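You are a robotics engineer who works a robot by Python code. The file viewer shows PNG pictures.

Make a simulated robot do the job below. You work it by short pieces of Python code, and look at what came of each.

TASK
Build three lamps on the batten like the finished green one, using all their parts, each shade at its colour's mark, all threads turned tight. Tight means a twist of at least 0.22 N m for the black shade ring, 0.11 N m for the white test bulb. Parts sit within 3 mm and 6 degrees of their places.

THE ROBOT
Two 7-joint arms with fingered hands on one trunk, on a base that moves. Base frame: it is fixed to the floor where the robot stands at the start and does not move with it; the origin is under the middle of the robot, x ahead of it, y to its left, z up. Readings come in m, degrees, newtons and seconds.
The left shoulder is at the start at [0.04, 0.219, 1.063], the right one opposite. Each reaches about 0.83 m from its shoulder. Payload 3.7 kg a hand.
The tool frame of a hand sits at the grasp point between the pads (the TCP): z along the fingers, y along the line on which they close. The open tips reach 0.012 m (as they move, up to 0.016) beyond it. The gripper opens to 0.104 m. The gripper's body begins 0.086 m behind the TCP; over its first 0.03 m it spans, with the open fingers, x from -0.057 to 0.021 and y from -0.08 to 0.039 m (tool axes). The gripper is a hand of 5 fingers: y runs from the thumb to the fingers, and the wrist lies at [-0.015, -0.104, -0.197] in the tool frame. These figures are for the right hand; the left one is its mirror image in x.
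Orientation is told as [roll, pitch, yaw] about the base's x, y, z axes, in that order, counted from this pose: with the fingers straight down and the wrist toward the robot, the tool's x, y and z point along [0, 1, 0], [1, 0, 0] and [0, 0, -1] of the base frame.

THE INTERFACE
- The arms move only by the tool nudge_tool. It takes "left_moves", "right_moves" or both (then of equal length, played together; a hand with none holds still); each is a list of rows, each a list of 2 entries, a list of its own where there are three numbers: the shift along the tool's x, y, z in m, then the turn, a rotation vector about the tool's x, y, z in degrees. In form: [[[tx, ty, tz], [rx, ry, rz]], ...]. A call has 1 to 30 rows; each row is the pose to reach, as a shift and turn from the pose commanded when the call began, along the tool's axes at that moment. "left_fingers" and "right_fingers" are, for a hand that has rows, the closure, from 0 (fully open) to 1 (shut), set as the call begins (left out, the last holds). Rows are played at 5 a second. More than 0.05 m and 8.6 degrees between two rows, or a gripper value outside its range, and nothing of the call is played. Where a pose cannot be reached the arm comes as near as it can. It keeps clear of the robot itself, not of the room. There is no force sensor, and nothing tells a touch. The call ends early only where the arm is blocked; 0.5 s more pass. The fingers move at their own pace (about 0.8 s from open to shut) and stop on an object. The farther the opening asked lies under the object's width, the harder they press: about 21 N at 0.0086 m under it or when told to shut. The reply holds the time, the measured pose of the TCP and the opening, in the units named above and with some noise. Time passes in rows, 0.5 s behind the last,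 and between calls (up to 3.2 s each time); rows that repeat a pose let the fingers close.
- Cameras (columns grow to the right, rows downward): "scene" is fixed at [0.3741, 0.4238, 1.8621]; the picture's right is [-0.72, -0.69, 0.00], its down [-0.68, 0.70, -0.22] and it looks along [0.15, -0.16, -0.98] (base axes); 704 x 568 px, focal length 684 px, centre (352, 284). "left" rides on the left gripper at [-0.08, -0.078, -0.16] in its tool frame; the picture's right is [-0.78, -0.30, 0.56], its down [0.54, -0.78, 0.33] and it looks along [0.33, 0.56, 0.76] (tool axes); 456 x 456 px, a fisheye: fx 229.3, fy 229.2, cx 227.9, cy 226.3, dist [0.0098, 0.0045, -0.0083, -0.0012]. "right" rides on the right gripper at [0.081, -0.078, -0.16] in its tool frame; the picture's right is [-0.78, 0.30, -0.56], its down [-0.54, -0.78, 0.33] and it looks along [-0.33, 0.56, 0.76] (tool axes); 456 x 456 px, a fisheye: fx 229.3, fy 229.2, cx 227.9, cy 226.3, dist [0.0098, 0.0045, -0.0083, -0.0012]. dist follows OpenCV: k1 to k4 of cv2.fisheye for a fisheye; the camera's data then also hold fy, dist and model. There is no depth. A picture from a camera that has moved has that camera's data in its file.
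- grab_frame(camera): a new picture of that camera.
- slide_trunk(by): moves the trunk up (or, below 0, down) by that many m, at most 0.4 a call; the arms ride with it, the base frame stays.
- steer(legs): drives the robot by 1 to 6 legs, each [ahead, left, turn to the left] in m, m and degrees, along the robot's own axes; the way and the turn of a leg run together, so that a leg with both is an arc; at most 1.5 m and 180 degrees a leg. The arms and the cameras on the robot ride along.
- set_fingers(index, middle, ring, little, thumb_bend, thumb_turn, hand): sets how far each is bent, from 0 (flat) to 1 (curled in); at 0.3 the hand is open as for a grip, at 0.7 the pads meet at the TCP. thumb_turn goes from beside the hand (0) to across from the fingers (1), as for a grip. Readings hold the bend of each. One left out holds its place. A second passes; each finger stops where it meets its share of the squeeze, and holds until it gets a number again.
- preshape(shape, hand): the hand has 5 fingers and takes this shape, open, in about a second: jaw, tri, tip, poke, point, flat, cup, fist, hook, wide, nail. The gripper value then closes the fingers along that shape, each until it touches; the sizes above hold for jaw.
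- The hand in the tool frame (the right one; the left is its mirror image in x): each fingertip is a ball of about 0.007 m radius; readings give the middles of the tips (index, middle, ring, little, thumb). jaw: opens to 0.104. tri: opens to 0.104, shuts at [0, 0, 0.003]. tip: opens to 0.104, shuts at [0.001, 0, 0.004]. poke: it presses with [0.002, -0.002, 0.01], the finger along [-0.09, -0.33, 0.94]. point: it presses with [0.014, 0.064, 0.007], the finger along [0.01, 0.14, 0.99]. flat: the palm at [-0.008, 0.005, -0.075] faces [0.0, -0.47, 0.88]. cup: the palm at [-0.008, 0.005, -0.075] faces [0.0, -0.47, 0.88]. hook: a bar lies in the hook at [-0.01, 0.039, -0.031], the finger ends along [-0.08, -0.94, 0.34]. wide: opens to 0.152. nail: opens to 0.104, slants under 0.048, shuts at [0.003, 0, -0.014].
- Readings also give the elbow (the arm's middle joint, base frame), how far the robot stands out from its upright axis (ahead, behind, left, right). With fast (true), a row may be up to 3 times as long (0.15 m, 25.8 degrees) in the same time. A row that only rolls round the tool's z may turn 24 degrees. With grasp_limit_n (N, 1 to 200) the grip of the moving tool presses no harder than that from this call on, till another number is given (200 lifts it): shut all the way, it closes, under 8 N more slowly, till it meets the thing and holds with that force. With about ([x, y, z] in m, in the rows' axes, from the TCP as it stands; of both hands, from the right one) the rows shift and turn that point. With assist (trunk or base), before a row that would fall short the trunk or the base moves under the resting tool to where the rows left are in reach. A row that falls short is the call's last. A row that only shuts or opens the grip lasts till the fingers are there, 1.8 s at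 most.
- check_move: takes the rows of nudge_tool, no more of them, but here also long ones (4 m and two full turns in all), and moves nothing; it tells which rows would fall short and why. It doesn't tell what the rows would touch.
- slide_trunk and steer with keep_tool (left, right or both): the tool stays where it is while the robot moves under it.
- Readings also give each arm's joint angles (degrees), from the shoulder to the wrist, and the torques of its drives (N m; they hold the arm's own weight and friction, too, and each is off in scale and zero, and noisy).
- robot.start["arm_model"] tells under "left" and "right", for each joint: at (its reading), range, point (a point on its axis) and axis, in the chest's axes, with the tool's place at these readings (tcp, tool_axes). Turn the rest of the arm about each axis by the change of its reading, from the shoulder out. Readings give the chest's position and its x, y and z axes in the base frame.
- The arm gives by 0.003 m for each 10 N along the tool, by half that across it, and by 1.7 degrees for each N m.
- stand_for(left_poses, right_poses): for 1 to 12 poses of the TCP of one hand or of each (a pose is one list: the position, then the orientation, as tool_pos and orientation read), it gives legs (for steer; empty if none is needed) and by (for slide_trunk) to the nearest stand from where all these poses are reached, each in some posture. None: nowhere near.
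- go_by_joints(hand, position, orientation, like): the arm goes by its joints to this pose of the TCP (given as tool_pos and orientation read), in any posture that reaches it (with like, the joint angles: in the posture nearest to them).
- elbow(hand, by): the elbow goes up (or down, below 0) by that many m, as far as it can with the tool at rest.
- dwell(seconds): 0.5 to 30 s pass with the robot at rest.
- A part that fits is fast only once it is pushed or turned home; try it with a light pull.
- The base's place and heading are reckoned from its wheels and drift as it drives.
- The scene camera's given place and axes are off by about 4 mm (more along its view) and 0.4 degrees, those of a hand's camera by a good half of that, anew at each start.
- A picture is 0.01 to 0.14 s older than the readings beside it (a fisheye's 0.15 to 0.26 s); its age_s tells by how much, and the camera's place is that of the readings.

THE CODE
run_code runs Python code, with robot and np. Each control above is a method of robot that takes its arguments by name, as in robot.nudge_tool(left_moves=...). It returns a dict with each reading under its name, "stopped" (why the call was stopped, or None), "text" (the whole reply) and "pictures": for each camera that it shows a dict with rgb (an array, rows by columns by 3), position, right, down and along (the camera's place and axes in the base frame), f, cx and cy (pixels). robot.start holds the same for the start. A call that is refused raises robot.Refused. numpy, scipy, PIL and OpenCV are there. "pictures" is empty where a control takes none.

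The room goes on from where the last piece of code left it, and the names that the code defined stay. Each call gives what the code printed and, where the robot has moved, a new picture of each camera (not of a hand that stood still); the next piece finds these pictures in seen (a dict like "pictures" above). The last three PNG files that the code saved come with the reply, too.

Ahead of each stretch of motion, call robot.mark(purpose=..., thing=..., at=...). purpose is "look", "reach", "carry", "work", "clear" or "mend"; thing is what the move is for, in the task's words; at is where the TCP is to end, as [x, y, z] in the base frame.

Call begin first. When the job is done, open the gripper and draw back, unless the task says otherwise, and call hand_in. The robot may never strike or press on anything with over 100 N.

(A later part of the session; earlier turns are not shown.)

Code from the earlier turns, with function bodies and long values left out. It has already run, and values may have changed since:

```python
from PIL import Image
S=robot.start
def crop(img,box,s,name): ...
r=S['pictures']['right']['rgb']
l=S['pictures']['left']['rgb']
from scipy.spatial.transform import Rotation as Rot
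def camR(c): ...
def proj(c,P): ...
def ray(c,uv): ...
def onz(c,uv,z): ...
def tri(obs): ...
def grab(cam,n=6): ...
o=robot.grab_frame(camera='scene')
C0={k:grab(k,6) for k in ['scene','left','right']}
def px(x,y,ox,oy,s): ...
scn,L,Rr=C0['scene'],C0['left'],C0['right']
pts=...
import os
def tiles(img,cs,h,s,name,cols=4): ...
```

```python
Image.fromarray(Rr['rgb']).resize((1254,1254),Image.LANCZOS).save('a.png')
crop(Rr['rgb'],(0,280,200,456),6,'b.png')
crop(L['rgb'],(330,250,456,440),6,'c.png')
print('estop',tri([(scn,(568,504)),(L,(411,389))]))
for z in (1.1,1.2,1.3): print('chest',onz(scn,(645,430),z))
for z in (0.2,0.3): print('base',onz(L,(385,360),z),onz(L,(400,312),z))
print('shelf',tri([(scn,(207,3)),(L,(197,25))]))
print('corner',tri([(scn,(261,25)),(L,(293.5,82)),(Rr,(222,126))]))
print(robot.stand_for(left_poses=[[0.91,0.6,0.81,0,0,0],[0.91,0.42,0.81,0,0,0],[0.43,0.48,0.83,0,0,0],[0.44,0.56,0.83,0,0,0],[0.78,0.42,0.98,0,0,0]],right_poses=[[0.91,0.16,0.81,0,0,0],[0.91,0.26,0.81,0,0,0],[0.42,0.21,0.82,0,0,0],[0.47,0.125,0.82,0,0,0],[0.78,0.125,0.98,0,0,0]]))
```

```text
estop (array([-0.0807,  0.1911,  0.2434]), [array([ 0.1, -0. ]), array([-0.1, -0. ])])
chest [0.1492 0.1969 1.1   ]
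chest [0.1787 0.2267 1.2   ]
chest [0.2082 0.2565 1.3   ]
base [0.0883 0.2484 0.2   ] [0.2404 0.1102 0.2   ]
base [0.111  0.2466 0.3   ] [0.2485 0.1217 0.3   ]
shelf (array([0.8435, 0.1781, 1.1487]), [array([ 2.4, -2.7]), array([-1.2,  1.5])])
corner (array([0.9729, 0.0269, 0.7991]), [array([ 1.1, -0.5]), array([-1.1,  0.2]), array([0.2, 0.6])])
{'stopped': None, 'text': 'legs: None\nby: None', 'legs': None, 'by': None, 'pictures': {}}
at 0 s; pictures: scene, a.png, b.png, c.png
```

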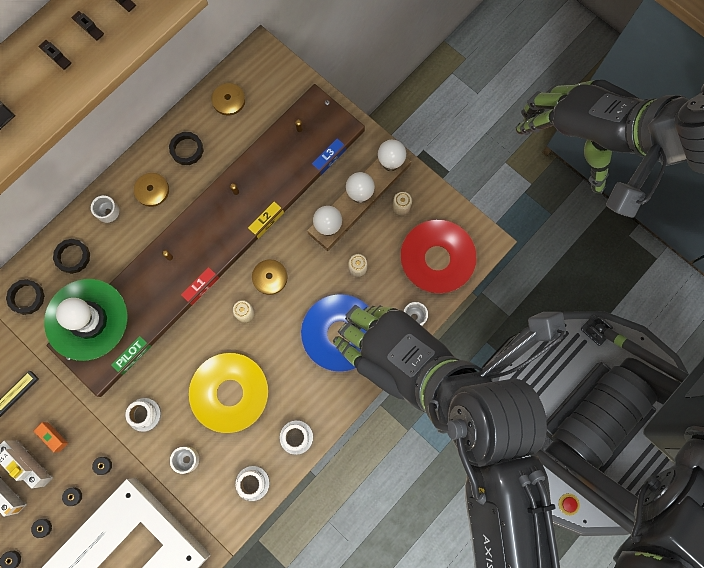

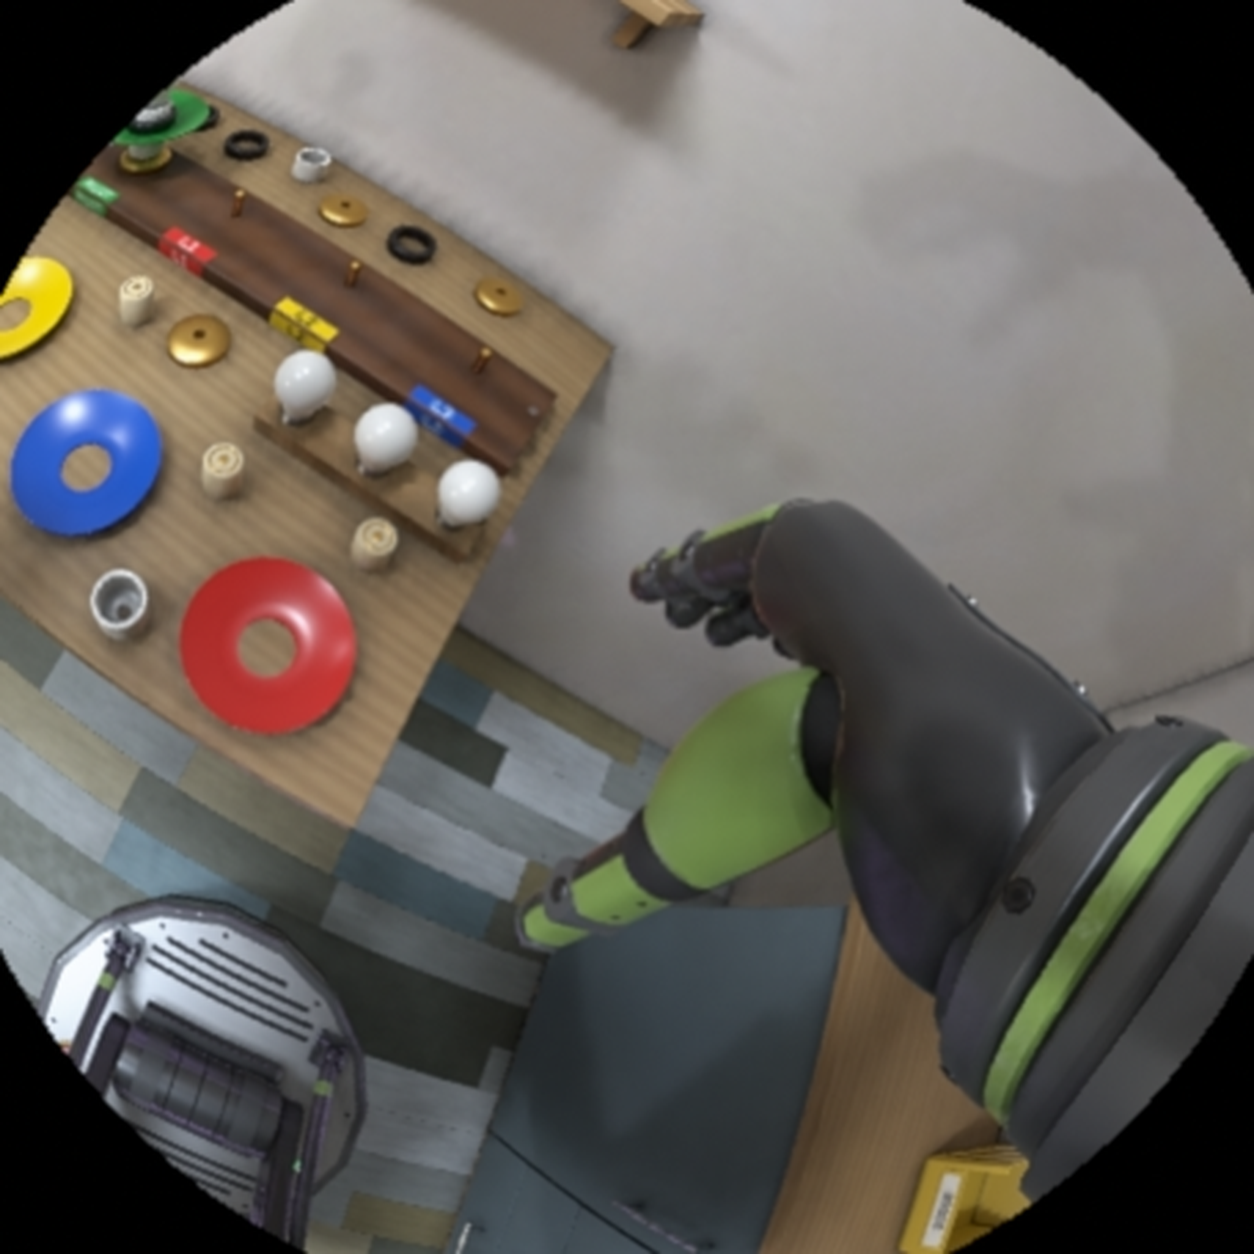

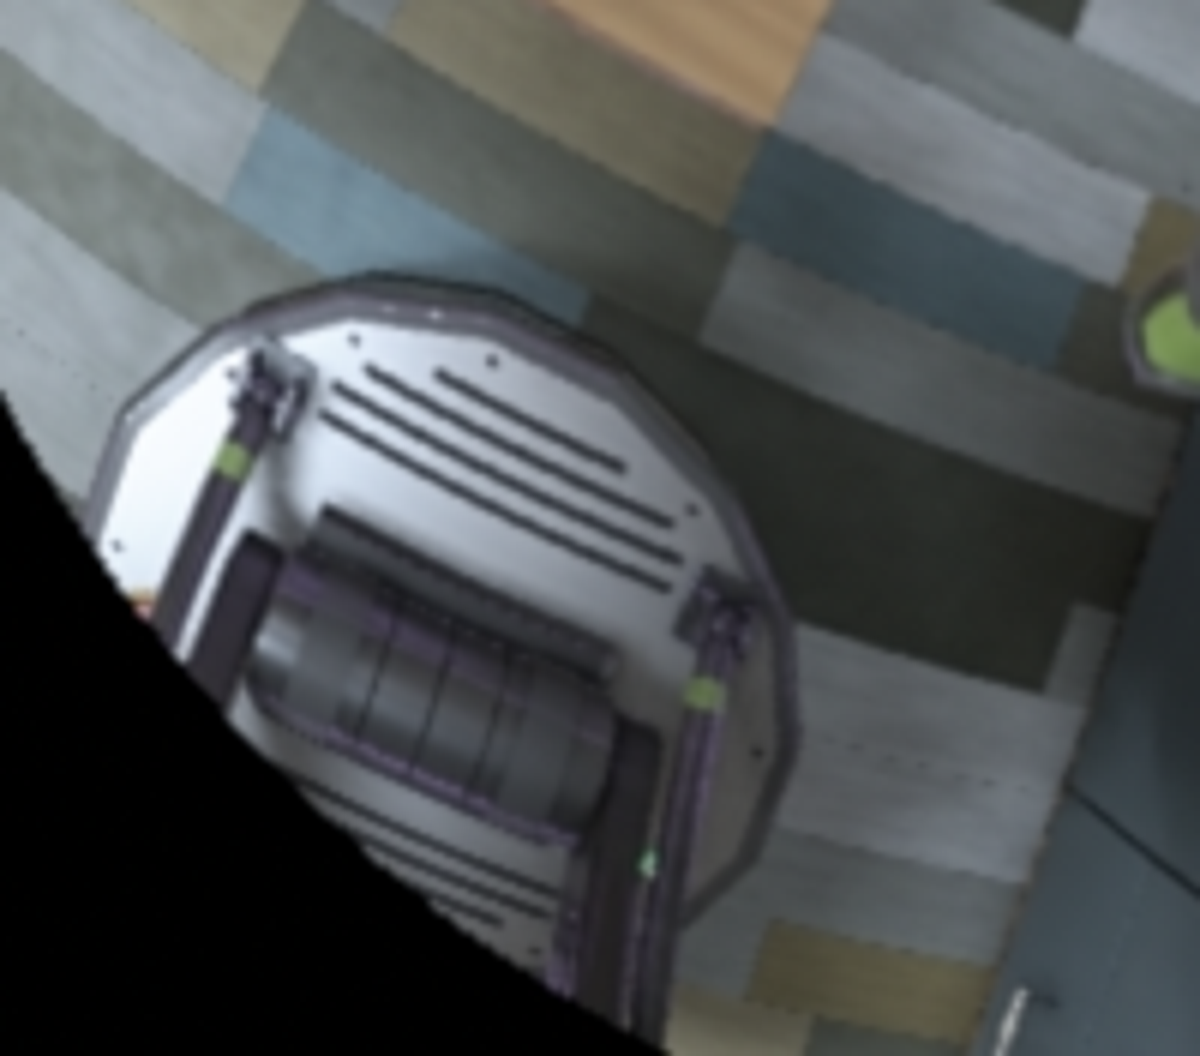

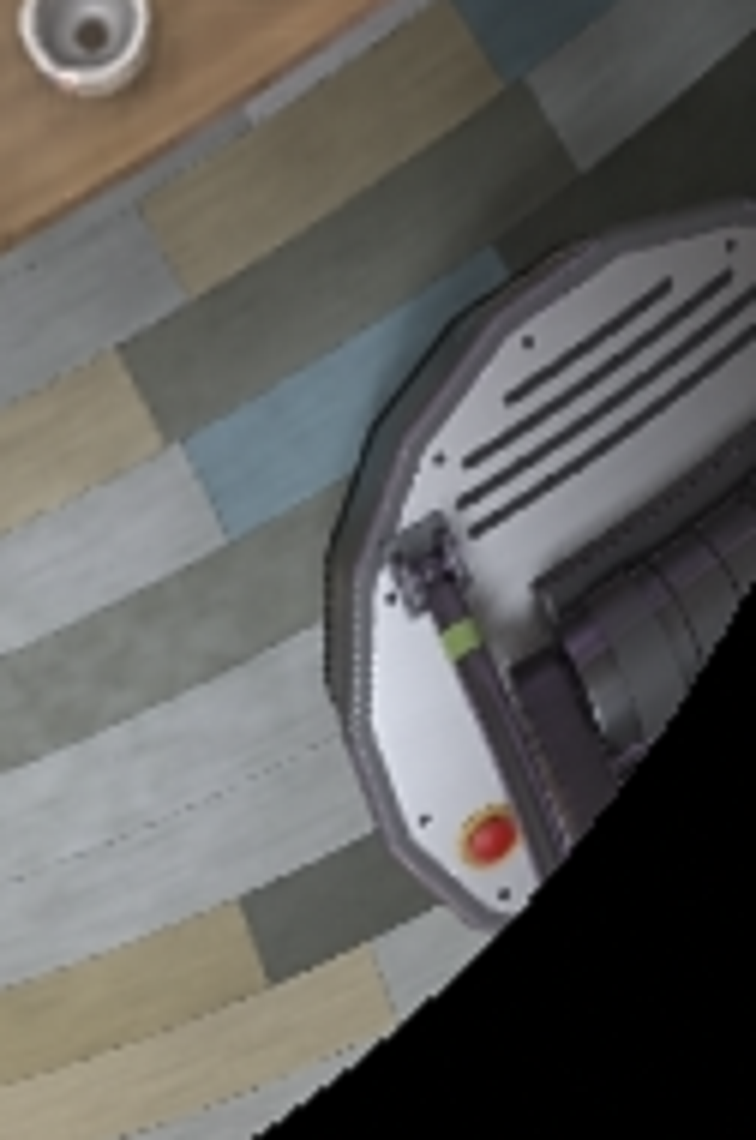

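```python
AM=S['arm_model']
R0=np.array([[0,1,0],[1,0,0],[0,0,-1.]]).T  # columns = tool axes
def Rof(rpy): return Rot.from_euler('xyz',rpy,degrees=True).as_matrix()@R0
def rpy_of(R): return Rot.from_matrix(R@R0.T).as_euler('xyz',degrees=True)
def rodr(a,t):
    K=np.array([[0,-a[2],a[1]],[a[2],0,-a[0]],[-a[1],a[0],0]]); return np.eye(3)+np.sin(t)*K+(1-np.cos(t))*K@K
AMn={h:dict(at=np.array(m['at']),rng=np.array(m['range']),pt=np.array(m['point']),ax=np.array(m['axis'])/np.linalg.norm(m['axis'],axis=1)[:,None],tcp=np.array(m['tcp']),R=np.array(m['tool_axes']).T) for h,m in AM.items()}
def fk(h,q):
    m=AMn[h]; R=np.eye(3); t=np.zeros(3); pts=[]; axs=[]
    for i in range(7):
        pts.append(R@m['pt'][i]+t); axs.append(R@m['ax'][i])
        Ri=rodr(m['ax'][i],np.radians(q[i]-m['at'][i])); ti=m['pt'][i]-Ri@m['pt'][i]
        t=R@ti+t; R=R@Ri
    return R@m['tcp']+t,R@m['R'],np.array(pts),np.array(axs)
def ik(h,p,R,q0,n=60,margin=3):
    m=AMn[h]; q=np.array(q0,float); lo=m['rng'][:,0]+margin; hi=m['rng'][:,1]-margin
    for it in range(n):
        pp,RR,pts,axs=fk(h,q)
        e=np.r_[p-pp,0.3*Rot.from_matrix(R@RR.T).as_rotvec()]
        if np.linalg.norm(e)<2e-5: break
        J=np.vstack([np.cross(axs,pp-pts).T,0.3*axs.T])
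        w=np.ones(7)
        for _ in range(3):
            Jw=J*w; dq=np.degrees(Jw.T@np.linalg.solve(Jw@Jw.T+1e-5*np.eye(6),e))*w
            bad=((q<=lo)&(dq<0))|((q>=hi)&(dq>0))
            if not bad.any(): break
            w[bad]=0
        dq*=min(1,15/max(1e-9,np.abs(dq).max())); q=np.clip(q+dq,lo,hi)
    return q,np.linalg.norm(e)
for n,(lp,rp) in {'farL':([[0.91,0.6,0.81,0,0,0],[0.91,0.42,0.81,0,0,0]],None),'farR':(None,[[0.91,0.16,0.81,0,0,0],[0.91,0.26,0.81,0,0,0]]),
  'far':([[0.91,0.6,0.81,0,0,0],[0.91,0.42,0.81,0,0,0]],[[0.91,0.16,0.81,0,0,0],[0.91,0.26,0.81,0,0,0]]),
  'near':([[0.43,0.48,0.83,0,0,0],[0.44,0.56,0.83,0,0,0],[0.78,0.42,0.9,0,0,0],[0.78,0.28,0.9,0,0,0]],[[0.42,0.21,0.82,0,0,0],[0.47,0.125,0.82,0,0,0],[0.78,0.125,0.9,0,0,0]]),
  'farL2':([[0.91,0.6,0.81,0,0,0],[0.43,0.48,0.83,0,0,0]],None),'farR2':(None,[[0.91,0.26,0.81,0,0,0],[0.42,0.21,0.82,0,0,0]]),
  }.items():
    kw={}
    if lp: kw['left_poses']=lp
    if rp: kw['right_poses']=rp
    print(n,robot.stand_for(**kw)['text'])
for h in AMn:
    print(h,fk(h,[0]*7)[2],fk(h,[0]*7)[3],fk(h,[0]*7)[:2])
```

```text
farL legs: [[0.3, 0.3, 0.0]]
by: 0.0
farR legs: [[0.3, 0.3, 0.0]]
by: 0.0
far legs: [[0.3, 0.3, 0.0]]
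by: 0.0
near legs: [[0.15, 0.15, 0.0]]
by: 0.1
farL2 legs: [[0.45, 0.075, 0.0]]
by: 0.1
farR2 legs: [[0.45, 0.375, 0.0]]
by: 0.1
left [[ 0.039   0.1491  0.0008]
 [ 0.039   0.2176  0.0009]
 [ 0.0391  0.2178 -0.0943]
 [ 0.0593  0.2181 -0.3163]
 [ 0.0394  0.2182 -0.41  ]
 [ 0.0396  0.2184 -0.6091]
 [ 0.0396  0.2186 -0.6641]] [[ 0.     -1.     -0.0014]
 [ 1.      0.      0.0009]
 [-0.001  -0.0014  1.    ]
 [-0.0001 -1.     -0.0014]
 [-0.0009 -0.0014  1.    ]
 [-0.0002 -1.     -0.0013]
 [-0.0008 -0.0012  1.    ]] (array([ 0.0045,  0.2038, -0.8296]), array([[ 0.0001,  0.7992, -0.6011],
       [ 1.    ,  0.0006,  0.0011],
       [ 0.0012, -0.6011, -0.7992]]))
right [[ 0.039  -0.1521  0.0004]
 [ 0.039  -0.2207  0.0003]
 [ 0.0391 -0.2205 -0.0949]
 [ 0.0593 -0.2202 -0.3169]
 [ 0.0394 -0.22   -0.4106]
 [ 0.0395 -0.2197 -0.6098]
 [ 0.0397 -0.2196 -0.6648]] [[ 0.     -1.     -0.0014]
 [-1.     -0.     -0.0009]
 [ 0.001   0.0014 -1.    ]
 [ 0.     -1.     -0.0015]
 [ 0.001   0.0015 -1.    ]
 [-0.     -1.     -0.0015]
 [ 0.001   0.0015 -1.    ]] (array([ 0.0044, -0.2042, -0.8302]), array([[-0.0001,  0.7993, -0.601 ],
       [ 1.    ,  0.001 ,  0.0012],
       [ 0.0015, -0.601 , -0.7993]]))
at 0 s; pictures: scene
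```

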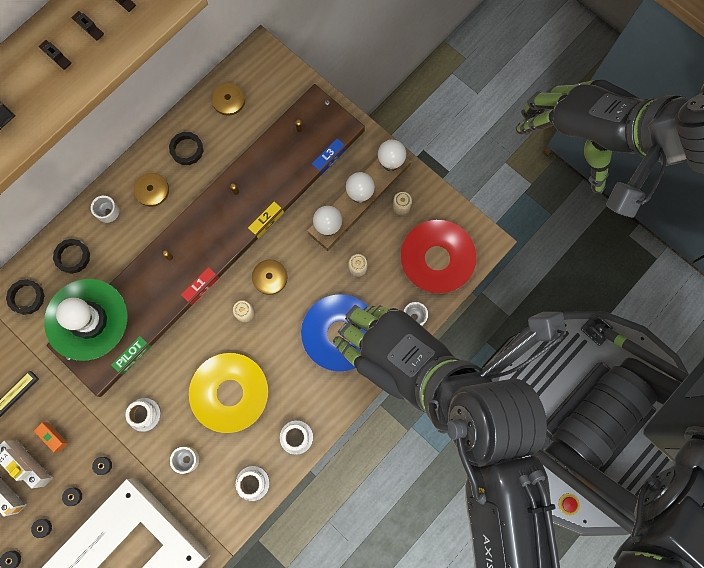

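```python
def P2(u,v,z): return onz(scn,(u/2-0.5,v/2-0.5),z)+np.array([0.0,-0.003,0])
parts={'roseA':P2(538,552,0.812),'roseB':P2(300,376,0.812),'roseC':P2(455,194,0.812),
'capA':P2(830,628,0.83),'capB':P2(366,920,0.83),'capC':P2(206,414,0.83),
'insA':P2(483,619,0.838),'insB':P2(716,526,0.838),'insC':P2(805,399,0.838),
'shellA':P2(276,828,0.84),'shellB':P2(500,968,0.84),'shellC':P2(590,875,0.84),
'red':P2(875,515,0.802),'blue':P2(680,665,0.802),'yellow':P2(460,786,0.802),
'ringA':P2(372,296,0.806),'ringB':P2(143,511,0.806),'ringC':P2(51,593,0.806),
'bulbA':P2(655,440,0.861),'bulbB':P2(720,374,0.861),'bulbC':P2(784,308,0.861),
'L1':P2(332,507,0.845),'L2':P2(466,373,0.845),'L3':P2(597,245,0.845)}
for k,v in parts.items(): print(k,v)
def collide(h,q):
    p,R,pts,axs=fk(h,q)
    sx=1 if h=='right' else -1
    cam=p+R@np.array([0.081*sx,-0.078,-0.16])
    sph=[(pts[3],0.06),(pts[4],0.05),((pts[4]+pts[5])/2,0.05),(pts[5],0.06),(pts[6],0.05),(cam,0.03),(p+R@[0,-0.03,-0.1],0.055),(p+R@[0,-0.06,0],0.015)]
    d=1
    for c,r in sph:
        e=np.maximum(np.abs(c-np.array([0,0,-0.1]))-np.array([0.10,0.14,0.25]),0); d=min(d,np.linalg.norm(e)-r)
    return d
seeds={'left':[[20,40,30,80,60,-40,0],[-2.5,118,31,118,104,-70,42],[40,20,20,70,0,-60,0],[0,60,60,100,-60,60,0],[10,50,40,120,120,70,-100],[30,70,60,90,100,-70,30]],
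       'right':[[20,40,30,80,60,-40,0],[110,19,-72,107,-102,106,-96],[40,20,20,70,0,-60,0],[0,60,60,100,-60,60,0],[10,50,40,120,120,70,-100],[30,70,60,90,100,-70,30]]}
def reach(h,P,yaw,stand,tz):
    p=np.array(P)-[stand[0],stand[1],1.061+tz]
    for s in seeds[h]:
        q,e=ik(h,p,Rof([0,0,yaw]),s,40)
        if e<1e-3 and collide(h,q)>0.015 and fk(h,q)[2][3][2]+1.061+tz>0.93: return q
    return None
import time; t=time.time()
for stand,tz in [((0.22,0.33),0.0),((0.22,0.33),0.12)]:
    print(stand,tz)
    for k in ['roseC','ringC','capA','red','shellB','shellC','capB','L1','L2','L3']:
        s=''
        for h in ['left','right']:
            s+=' '+h[0]+':'+''.join('#' if reach(h,parts[k],y,stand,tz) is not None else '.' for y in range(-120,121,30))
        print('%7s'%k,s)
print(time.time()-t)
```

```text
roseA [0.6417 0.3326 0.812 ]
roseB [0.8857 0.3635 0.812 ]
roseC [0.9115 0.1643 0.812 ]
capA [0.4332 0.2211 0.83  ]
capB [0.5307 0.6156 0.83  ]
capC [0.9071 0.4377 0.83  ]
insA [0.6279 0.4007 0.838 ]
insB [0.5506 0.225  0.838 ]
insC [0.5715 0.1016 0.838 ]
shellA [0.6248 0.6148 0.84  ]
shellB [0.4353 0.5698 0.84  ]
shellC [0.4347 0.4787 0.84  ]
red [0.4712 0.1232 0.802 ]
blue [0.4995 0.3186 0.802 ]
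yellow [0.5559 0.5028 0.802 ]
ringA [0.8976 0.2744 0.806 ]
ringB [0.8946 0.5272 0.806 ]
ringC [0.8962 0.6216 0.806 ]
bulbA [0.6274 0.2127 0.861 ]
bulbB [0.6285 0.1395 0.861 ]
bulbC [0.6302 0.0651 0.861 ]
L1 [0.7729 0.4203 0.845 ]
L2 [0.7773 0.273  0.845 ]
L3 [0.7799 0.1242 0.845 ]
(0.22, 0.33) 0.0
  roseC  l:......... r:..####...
  ringC  l:...####.. r:.........
   capA  l:......... r:##......#
    red  l:......... r:#......##
 shellB  l:#........ r:......#..
 shellC  l:#........ r:.........
   capB  l:###....## r:......#..
     L1  l:##...#.#. r:...#####.
     L2  l:.####.#.. r:.#####.##
     L3  l:..##..... r:#########
(0.22, 0.33) 0.12
  roseC  l:......... r:...###...
  ringC  l:...####.. r:.........
   capA  l:#........ r:##.....#.
    red  l:.#....... r:###...###
 shellB  l:##....... r:......#.#
 shellC  l:##....... r:........#
   capB  l:#####.#.. r:......##.
     L1  l:########. r:...#####.
     L2  l:.######.. r:.########
     L3  l:..##..... r:#########
26.86538004875183
at 0 s; pictures: none, as the robot has not moved
```

```python
def Rx(a): return rodr(np.array([1.,0,0]),a)
def Ry(a): return rodr(np.array([0,1.,0]),a)
def Rz(a): return rodr(np.array([0,0,1.]),a)
Z0={h:fk(h,[0]*7) for h in AMn}
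def aik(h,p,R,psi,wb=-1):
    # psi: swivel, 0 = elbow lowest, 90 = elbow outward ; natural shoulder branch
    s=1 if h=='left' else -1
    t0,Rt0,pts,_=Z0[h]; Ps=pts[1]; W0=pts[5]
    R7=R@Rt0.T; W=p-R7@(t0-W0); d=W-Ps; D=np.linalg.norm(d)
    u=np.array([0.020,0,-0.3172]); f=np.array([-0.020,0,-0.2928])
    lu,lf=np.linalg.norm(u),np.linalg.norm(f)
    c=(D*D-lu*lu-lf*lf)/(2*lu*lf)
    if abs(c)>1: return None
    q4=np.arccos(c)+np.arctan2(0.02,0.3172)+np.arctan2(0.02,0.2928)
    w=u+Ry(-q4)@f; n=d/D; wn=w/np.linalg.norm(w)
    e0=u-wn*(u@wn); e0/=np.linalg.norm(e0)
    a=np.array([0,0,-1.]); a=a-n*(a@n); a/=np.linalg.norm(a); b=np.cross(n,a)*s
    e=a*np.cos(np.radians(psi))+b*np.sin(np.radians(psi))
    R3=np.array([n,e,np.cross(n,e)]).T@np.array([wn,e0,np.cross(wn,e0)])
    A=Rot.from_matrix(R3).as_euler('YXZ'); q1,q2,q3=-A[0],s*A[1],s*A[2]
    B=Rot.from_matrix((R3@Ry(-q4)).T@R7).as_euler('ZYZ')
    q5,q6,q7=B[0],-B[1],B[2]
    if wb>0: q5,q6,q7=(q5+2*np.pi)%(2*np.pi)-np.pi,-q6,(q7+2*np.pi)%(2*np.pi)-np.pi
    return np.degrees([q1,q2,q3,q4,q5,q6,q7])
q=aik('right',np.array([0.5,-0.1,-0.2]),Rof([0,0,20]),40); print(q,fk('right',q)[0],rpy_of(fk('right',q)[1]),fk('right',q)[2][3])
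q=aik('left',np.array([0.5,0.1,-0.2]),Rof([0,0,-20]),40); print(q,fk('left',q)[0],rpy_of(fk('left',q)[1]),fk('left',q)[2][3])
def okpsi(h,P,yaw,stand,tz,psis=range(0,140,10),R=None):
    p=np.array(P)-[stand[0],stand[1],1.061+tz]; out=[]
    for psi in psis:
        q=aik(h,p,Rof([0,0,yaw]) if R is None else R,psi)
        if q is None: break
        rg=AMn[h]['rng']
        if (q>rg[:,0]+3).all() and (q<rg[:,1]-3).all() and collide(h,q)>0.015 and fk(h,q)[2][3][2]+1.061+tz>0.92: out.append(psi)
    return out
for stand,tz in [((0.22,0.34),0.0),((0.22,0.34),0.08),((0.22,0.34),0.16)]:
    print(stand,tz,list(range(-120,121,30)))
    for k in ['roseC','ringA','capC','ringC','capA','red','blue','shellB','shellC','capB','L1','L2','L3']:
        s=''
        for h in ['left','right']:
            s+=' '+h[0]+':'+''.join('.123456789ABCDEF'[len(okpsi(h,parts[k],y,stand,tz))] for y in range(-120,121,30))
        print('%7s'%k,s)
```

```text
[ 48.0114  22.9903 -35.3014 112.0042 -36.1798 -99.3457 -27.9313] [ 0.5485 -0.3199 -0.0361] [-79.7407  -8.5902   9.6886] [ 0.2705 -0.3337 -0.1859]
[ 47.7373  23.3616 -34.9772 112.1523  36.5001 -99.127   27.677 ] [ 0.4999  0.1001 -0.1999] [  0.0383   0.0347 -20.0352] [ 0.2691  0.3331 -0.1855]
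(0.22, 0.34) 0.0 [-120, -90, -60, -30, 0, 30, 60, 90, 120]
  roseC  l:......... r:..ECBE...
  ringA  l:...DB.... r:...EBCE..
   capC  l:..DECE... r:.........
  ringC  l:...EAAE.. r:.........
   capA  l:7........ r:3.......6
    red  l:877...... r:4......45
   blue  l:777754.44 r:43.1...77
 shellB  l:3........ r:......788
 shellC  l:.......45 r:......478
   capB  l:633.....2 r:......683
     L1  l:AA988853. r:...B99AD.
     L2  l:.DA99B4.. r:.358889AA
     L3  l:..97..... r:2468879B8
(0.22, 0.34) 0.08 [-120, -90, -60, -30, 0, 30, 60, 90, 120]
  roseC  l:......... r:...EEE...
  ringA  l:......... r:...EEE...
   capC  l:...EEE... r:.........
  ringC  l:...EEEE.. r:.........
   capA  l:9........ r:4.......7
    red  l:997...... r:53....666
   blue  l:888862.35 r:54.168888
 shellB  l:54......4 r:......689
 shellC  l:7......45 r:......999
   capB  l:7755....4 r:......78.
     L1  l:CDBAAB854 r:...BDDED.
     L2  l:.DECDC... r:.58BAACDD
     L3  l:..65..... r:458AAACDB
(0.22, 0.34) 0.16 [-120, -90, -60, -30, 0, 30, 60, 90, 120]
  roseC  l:......... r:...EEE...
  ringA  l:......... r:....EE...
   capC  l:...EEE... r:.........
  ringC  l:...DEE... r:.........
   capA  l:C........ r:61.....BA
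    red  l:BA9...... r:441.ABBA9
   blue  l:CBAAB4.35 r:64.399AAB
 shellB  l:89B....34 r:......79A
 shellC  l:AB.....56 r:......9CC
   capB  l:8AAABC7.5 r:......88.
     L1  l:DDEEEEEC. r:...ADEED.
     L2  l:.DEEEC... r:.DEEEEED.
     L3  l:......... r:8AEEEEED.
at 0 s; pictures: none, as the robot has not moved
```

```python
_aik=aik
def aik(h,p,R,psi,wb=-1):
    q=_aik(h,p,R,psi,wb)
    if q is not None and h=='right': q[4]*=-1; q[6]*=-1
    return q
q=aik('right',np.array([0.5,-0.1,-0.2]),Rof([0,0,20]),40); print(q,fk('right',q)[0],rpy_of(fk('right',q)[1]))
for stand,tz in [((0.22,0.33),0.0),((0.22,0.33),0.15)]:
    print(stand,tz,list(range(-120,121,15)))
    for k in ['roseA','roseB','roseC','ringA','capC','ringB','ringC','capA','insB','insC','red','blue','yellow','shellA','shellB','shellC','capB','bulbA','bulbC','L1','L2','L3']:
        s=''
        for h in ['left','right']:
            s+='  '+h[0]+':'+''.join('.123456789ABCDEF'[len(okpsi(h,parts[k],y,stand,tz))] for y in range(-120,121,15))
        print('%7s'%k,s)
for psi in (40,60,80):
  for h,P,y in [('right',[0.42,0,0.95],30),('left',[0.44,0.2,0.98],-60)]:
    q=aik(h,np.array(P)-[0,0,1.061],Rof([0,0,y]),psi); print(h,psi,q.round(0),fk(h,q)[2][3]+[0,0,1.061])
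```

```text
[ 48.0114  22.9903 -35.3014 112.0042  36.1798 -99.3457  27.9313] [ 0.5001 -0.0999 -0.1996] [-0.0113 -0.0209 19.9574]
(0.22, 0.33) 0.0 [-120, -105, -90, -75, -60, -45, -30, -15, 0, 15, 30, 45, 60, 75, 90, 105, 120]
  roseA   l:78877777765443..1  r:1..34456777777887
  roseB   l:....EEBBBCDC.....  r:......6CDEEEE....
  roseC   l:.................  r:....EECBBBEE.....
  ringA   l:.....EEDC6.......  r:.....DECBBDEE....
   capC   l:....DEECCDEE.....  r:.................
  ringB   l:....DEBA99ABEE...  r:.................
  ringC   l:.....DEBAAABEE...  r:.................
   capA   l:77...............  r:544.............6
   insB   l:888887775441.....  r:43...34.....66668
   insC   l:A9988874.........  r:2..34......444667
    red   l:877776...........  r:44............445
   blue   l:77777..65.4..1444  r:4441..4.5....7777
 yellow   l:665555.....42..24  r:........577777888
 shellA   l:7665554445554433.  r:............664..
 shellB   l:33...............  r:............67.88
 shellC   l:5..............45  r:...............88
   capB   l:543322..........1  r:............4666.
  bulbA   l:999888887543.....  r:1..33456888777888
  bulbC   l:.599973..........  r:.2334466555556677
     L1   l:9BA99988888654321  r:.....7AAA999ABDC.
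     L2   l:.DDBA99999A75....  r:.234568888899AACA
     L3   l:...7AA95.........  r:23456788887999B98
(0.22, 0.33) 0.15 [-120, -105, -90, -75, -60, -45, -30, -15, 0, 15, 30, 45, 60, 75, 90, 105, 120]
  roseA   l:EEECBBBBBBC7651..  r:..1567CBBBBBBCEEE
  roseB   l:.....EEEEED......  r:........CEE......
  roseC   l:.................  r:......EEEEE......
  ringA   l:.................  r:.......EEEE......
   capC   l:......EEEEE......  r:.................
  ringB   l:......EEEEEE.....  r:.................
  ringC   l:......DEEEEEE....  r:.................
   capA   l:BB...............  r:655...........AAA
   insB   l:DDCBBBBBA531.....  r:553..36BAAAAAAABB
   insC   l:ABDDBA96.........  r:5..248AAAAAAAAAA9
    red   l:BBAA98...........  r:5442.....CBBAAA99
   blue   l:BBBAAAAAB.31.1456  r:6542.13.A9AAAABBB
 yellow   l:BBAAAAAAAAA72..45  r:.......579ABCCCDC
 shellA   l:9AABBAAAAAAA8641.  r:............33...
 shellB   l:78998.........334  r:............78.A9
 shellC   l:AAA...........556  r:...............BC
   capB   l:89A99999AAAA63..4  r:............6762.
  bulbA   l:DEEDDCCCCB53.....  r:2..2568BBBAAACDCB
  bulbC   l:..88972..........  r:..356AAAA99ABBA99
     L1   l:DDDEEEEEEEEEEC98.  r:......ACDEEEEED..
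     L2   l:.DDEEEEEEDCA.....  r:..CDEEEEEEEEEEDD.
     L3   l:.....63..........  r:779EEEEEEEEEEDDD.
right 40 [  61.    8.  -40.  118.   43. -116.   38.] [ 0.3235 -0.2543  0.9236]
left 40 [  59.   41.  -20.  109.   85. -105.   -9.] [0.2574 0.4215 0.9534]
right 60 [  74.   20.  -55.  118.   56. -102.   51.] [ 0.3346 -0.3117  0.9882]
left 60 [ 71.  55. -42. 109.  96. -88.  -9.] [0.2277 0.4687 1.0133]
right 80 [ 90.  27. -73. 118.  66. -87.  59.] [ 0.3303 -0.3476  1.0675]
left 80 [ 97.  63. -77. 109. 107. -71. -12.] [0.1993 0.491  1.0867]
at 0 s; pictures: none, as the robot has not moved
```

```python
LOG=[]
def show(o,hs=('left','right')):
    print('t',o.get('time'),'stopped:',o['stopped'],'chest',o.get('chest position'),'base',o.get('robot x, y, heading'))
    for h in hs:
        print(h,o[h+'_tool_pos'],o[h+'_orientation'],'open',o[h+'_opening'],'q',o[h+'_joint angles'],'tq',o[h+'_joint torques'])
robot.mark(purpose='reach',thing='brass rose',at=[0.42,0.0,0.97])
q=aik('right',np.array([0.42,0,0.97-1.061]),Rof([0,0,30]),70)
o=robot.go_by_joints(hand='right',position=[0.42,0.0,0.97],orientation=[0,0,30],like=list(q.round(1))); LOG.append(o)
print(o['text'])
```

```text
time: 5.6
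left_tool_pos: [0.4019, 0.31, 1.077]
left_orientation: [-0.2, 0.1, 0.0]
left_opening: 0.1037
left_shape: jaw
left_bend: [0.3, 0.3, 0.3, 0.3, 0.3, 0.97]
left_fingertips: [[-0.0054, 0.0578, 0.0038], [0.0111, 0.0587, 0.004], [0.0285, 0.0603, -0.0001], [0.0431, 0.0567, -0.0189], [0.0, -0.0593, 0.0018]]
left_joint angles: [-2.4, 118.5, 31.1, 117.5, 104.7, -70.1, 41.7]
left_joint torques: [5.69, 13.93, 4.48, -2.95, -0.51, 0.54, 0.01]
left_elbow: [0.0624, 0.4945, 1.2203]
right_tool_pos: [0.4199, 0.0009, 0.9689]
right_orientation: [-0.2, 0.2, 30.1]
right_opening: 0.104
right_shape: jaw
right_bend: [0.3, 0.3, 0.3, 0.3, 0.3, 0.97]
right_fingertips: [[0.0061, 0.058, 0.003], [-0.0109, 0.0587, 0.0036], [-0.0281, 0.06, 0.0005], [-0.0431, 0.0571, -0.0188], [-0.0003, -0.0581, 0.0028]]
right_joint angles: [86.5, 24.5, -64.1, 117.5, 66.1, -94.1, 55.9]
right_joint torques: [14.17, -0.08, 5.74, -0.34, -0.66, 0.45, 0.0]
right_elbow: [0.3377, -0.3353, 1.0507]
trunk travel left (down, up): [-0.3, 0.171]
robot x, y, heading: [0.0015, 0.0038, 0.0]
stands out: [0.502, 0.4, 0.573, 0.403]
chest position: [0.0008, 0.0022, 1.0594]
chest axes: [[1.0, 0.0, -0.001], [0.0, 1.0, -0.0013], [0.001, 0.0013, 1.0]]
at 6 s; pictures: scene, right
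```

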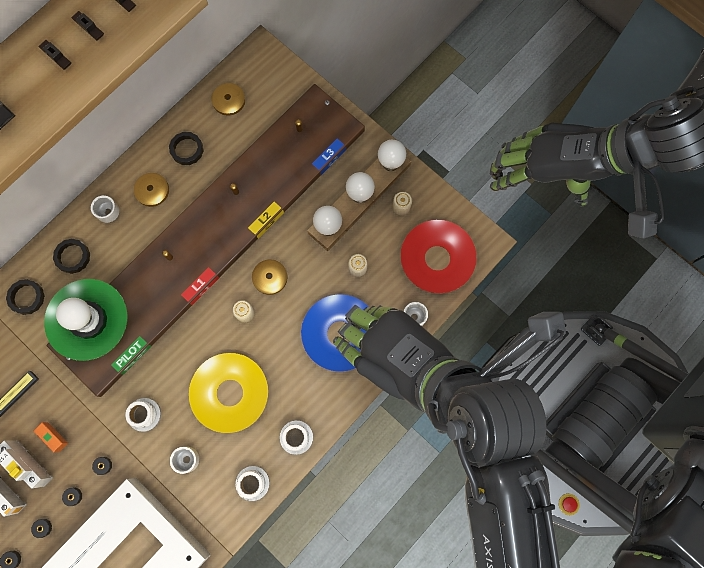

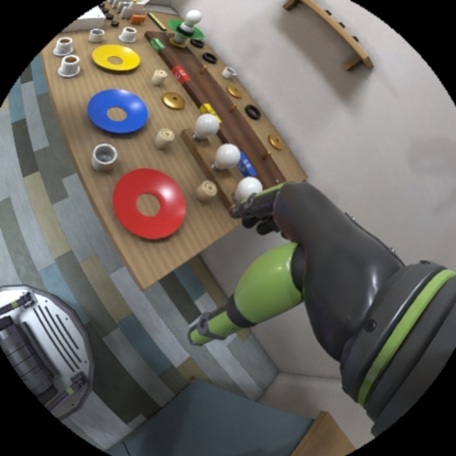

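```python
VIEWS={'s0':C0['scene'],'l0':C0['left'],'r0':C0['right']}
VIEWS['r1']=grab('right',6)
crop(VIEWS['r1']['rgb'],(40,0,240,130),6.5,'a.png')
robot.mark(purpose='reach',thing='brass rose',at=[0.44,0.19,0.99])
q=aik('left',np.array([0.44,0.19,0.99-1.061]),Rof([0,0,-45]),65); print(q)
o=robot.go_by_joints(hand='left',position=[0.44,0.19,0.99],orientation=[0,0,-45],like=list(q.round(1))); LOG.append(o)
show(o); print(o['stands out'])
VIEWS['l1']=grab('left',6); VIEWS['s1']=grab('scene',6)
```

```text
[ 77.5743  56.5041 -48.5841 114.3953  89.5921 -84.7045  10.5635]
t 9.4 stopped: None chest [0.0025, 0.0003, 1.0611] base [0.0015, 0.0038, 0.0]
left [0.4385, 0.1891, 0.9913] [-0.3, -0.1, -44.8] open 0.1037 q [77.2, 55.9, -47.4, 114.9, 89.2, -85.6, 11.6] tq [10.34, 3.01, 4.94, 0.18, -0.09, 0.62, 0.03]
right [0.4195, -0.0004, 0.9699] [-0.2, 0.2, 30.1] open 0.104 q [85.2, 24.1, -62.8, 117.8, 65.3, -95.3, 55.5] tq [14.3, -0.23, 5.98, -0.24, -0.62, 0.56, 0.0]
[0.521, 0.399, 0.553, 0.402]
at 9 s; pictures: scene, left, a.png
```

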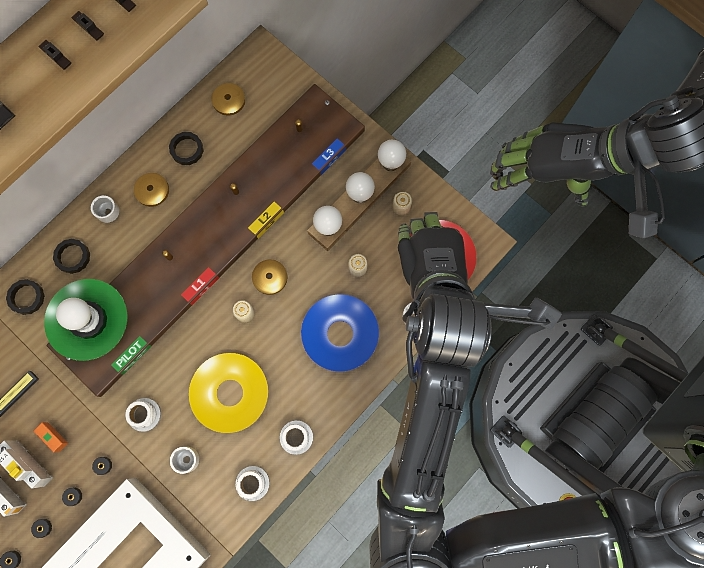

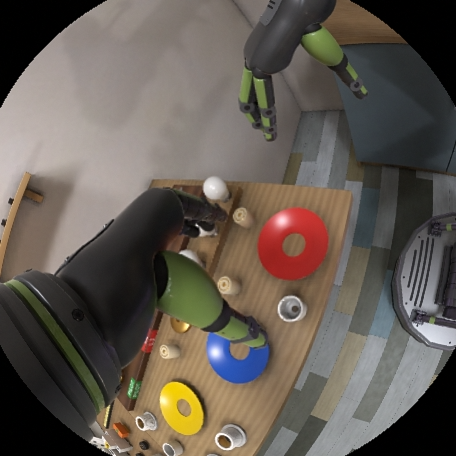

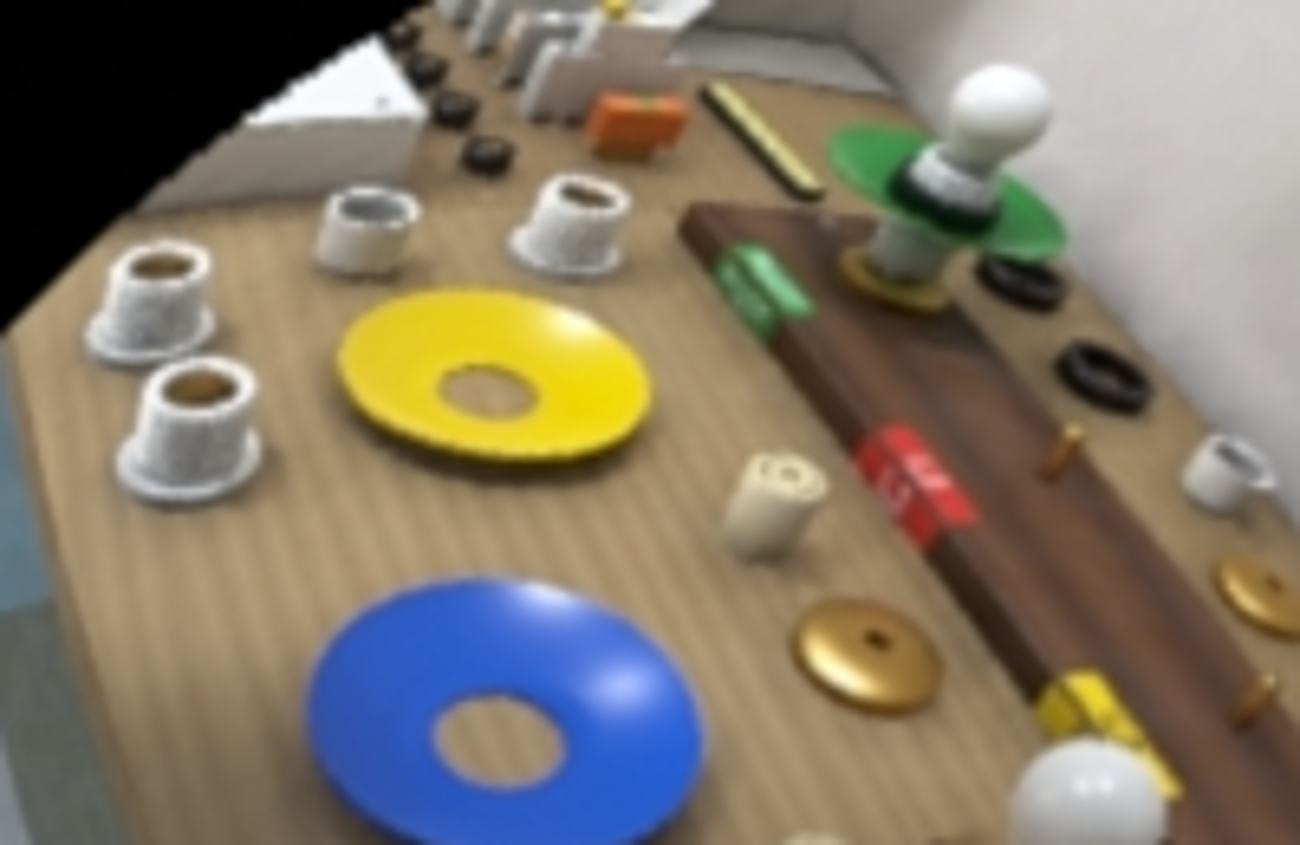

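```python
robot.mark(purpose='reach',thing='brass rose',at=[0.64,0.33,0.97])
o=robot.steer(legs=[[0.22,0.33,0.0]]); LOG.append(o)
show(o); print(o['stands out'],o['chest axes'])
VIEWS['l2']=grab('left',6); VIEWS['r2']=grab('right',6); VIEWS['s2']=grab('scene',6)
def big(c,name,s=2.75): Image.fromarray(c['rgb']).resize((int(c['rgb'].shape[1]*s),int(c['rgb'].shape[0]*s)),Image.LANCZOS).save(name)
big(VIEWS['l2'],'a.png'); big(VIEWS['r2'],'b.png')
```

```text
t 12.3 stopped: None chest [0.2216, 0.3355, 1.0604] base [0.217, 0.3356, 0.6]
left [0.6567, 0.526, 0.9891] [-0.4, 0.0, -44.6] open 0.1037 q [77.1, 55.9, -47.5, 114.8, 89.3, -85.6, 11.5] tq [9.82, 4.01, 4.91, 0.15, -0.07, 0.74, 0.03]
right [0.6397, 0.3352, 0.9683] [-0.2, 0.3, 30.3] open 0.104 q [85.2, 24.1, -62.9, 117.7, 65.3, -95.3, 55.5] tq [14.91, -0.25, 5.53, 0.24, -0.68, 0.4, 0.05]
[0.522, 0.399, 0.553, 0.401] [[1.0, 0.0036, -0.0021], [-0.0036, 1.0, -0.0015], [0.0021, 0.0015, 1.0]]
at 12 s; pictures: scene, right, left, a.png, b.png
```

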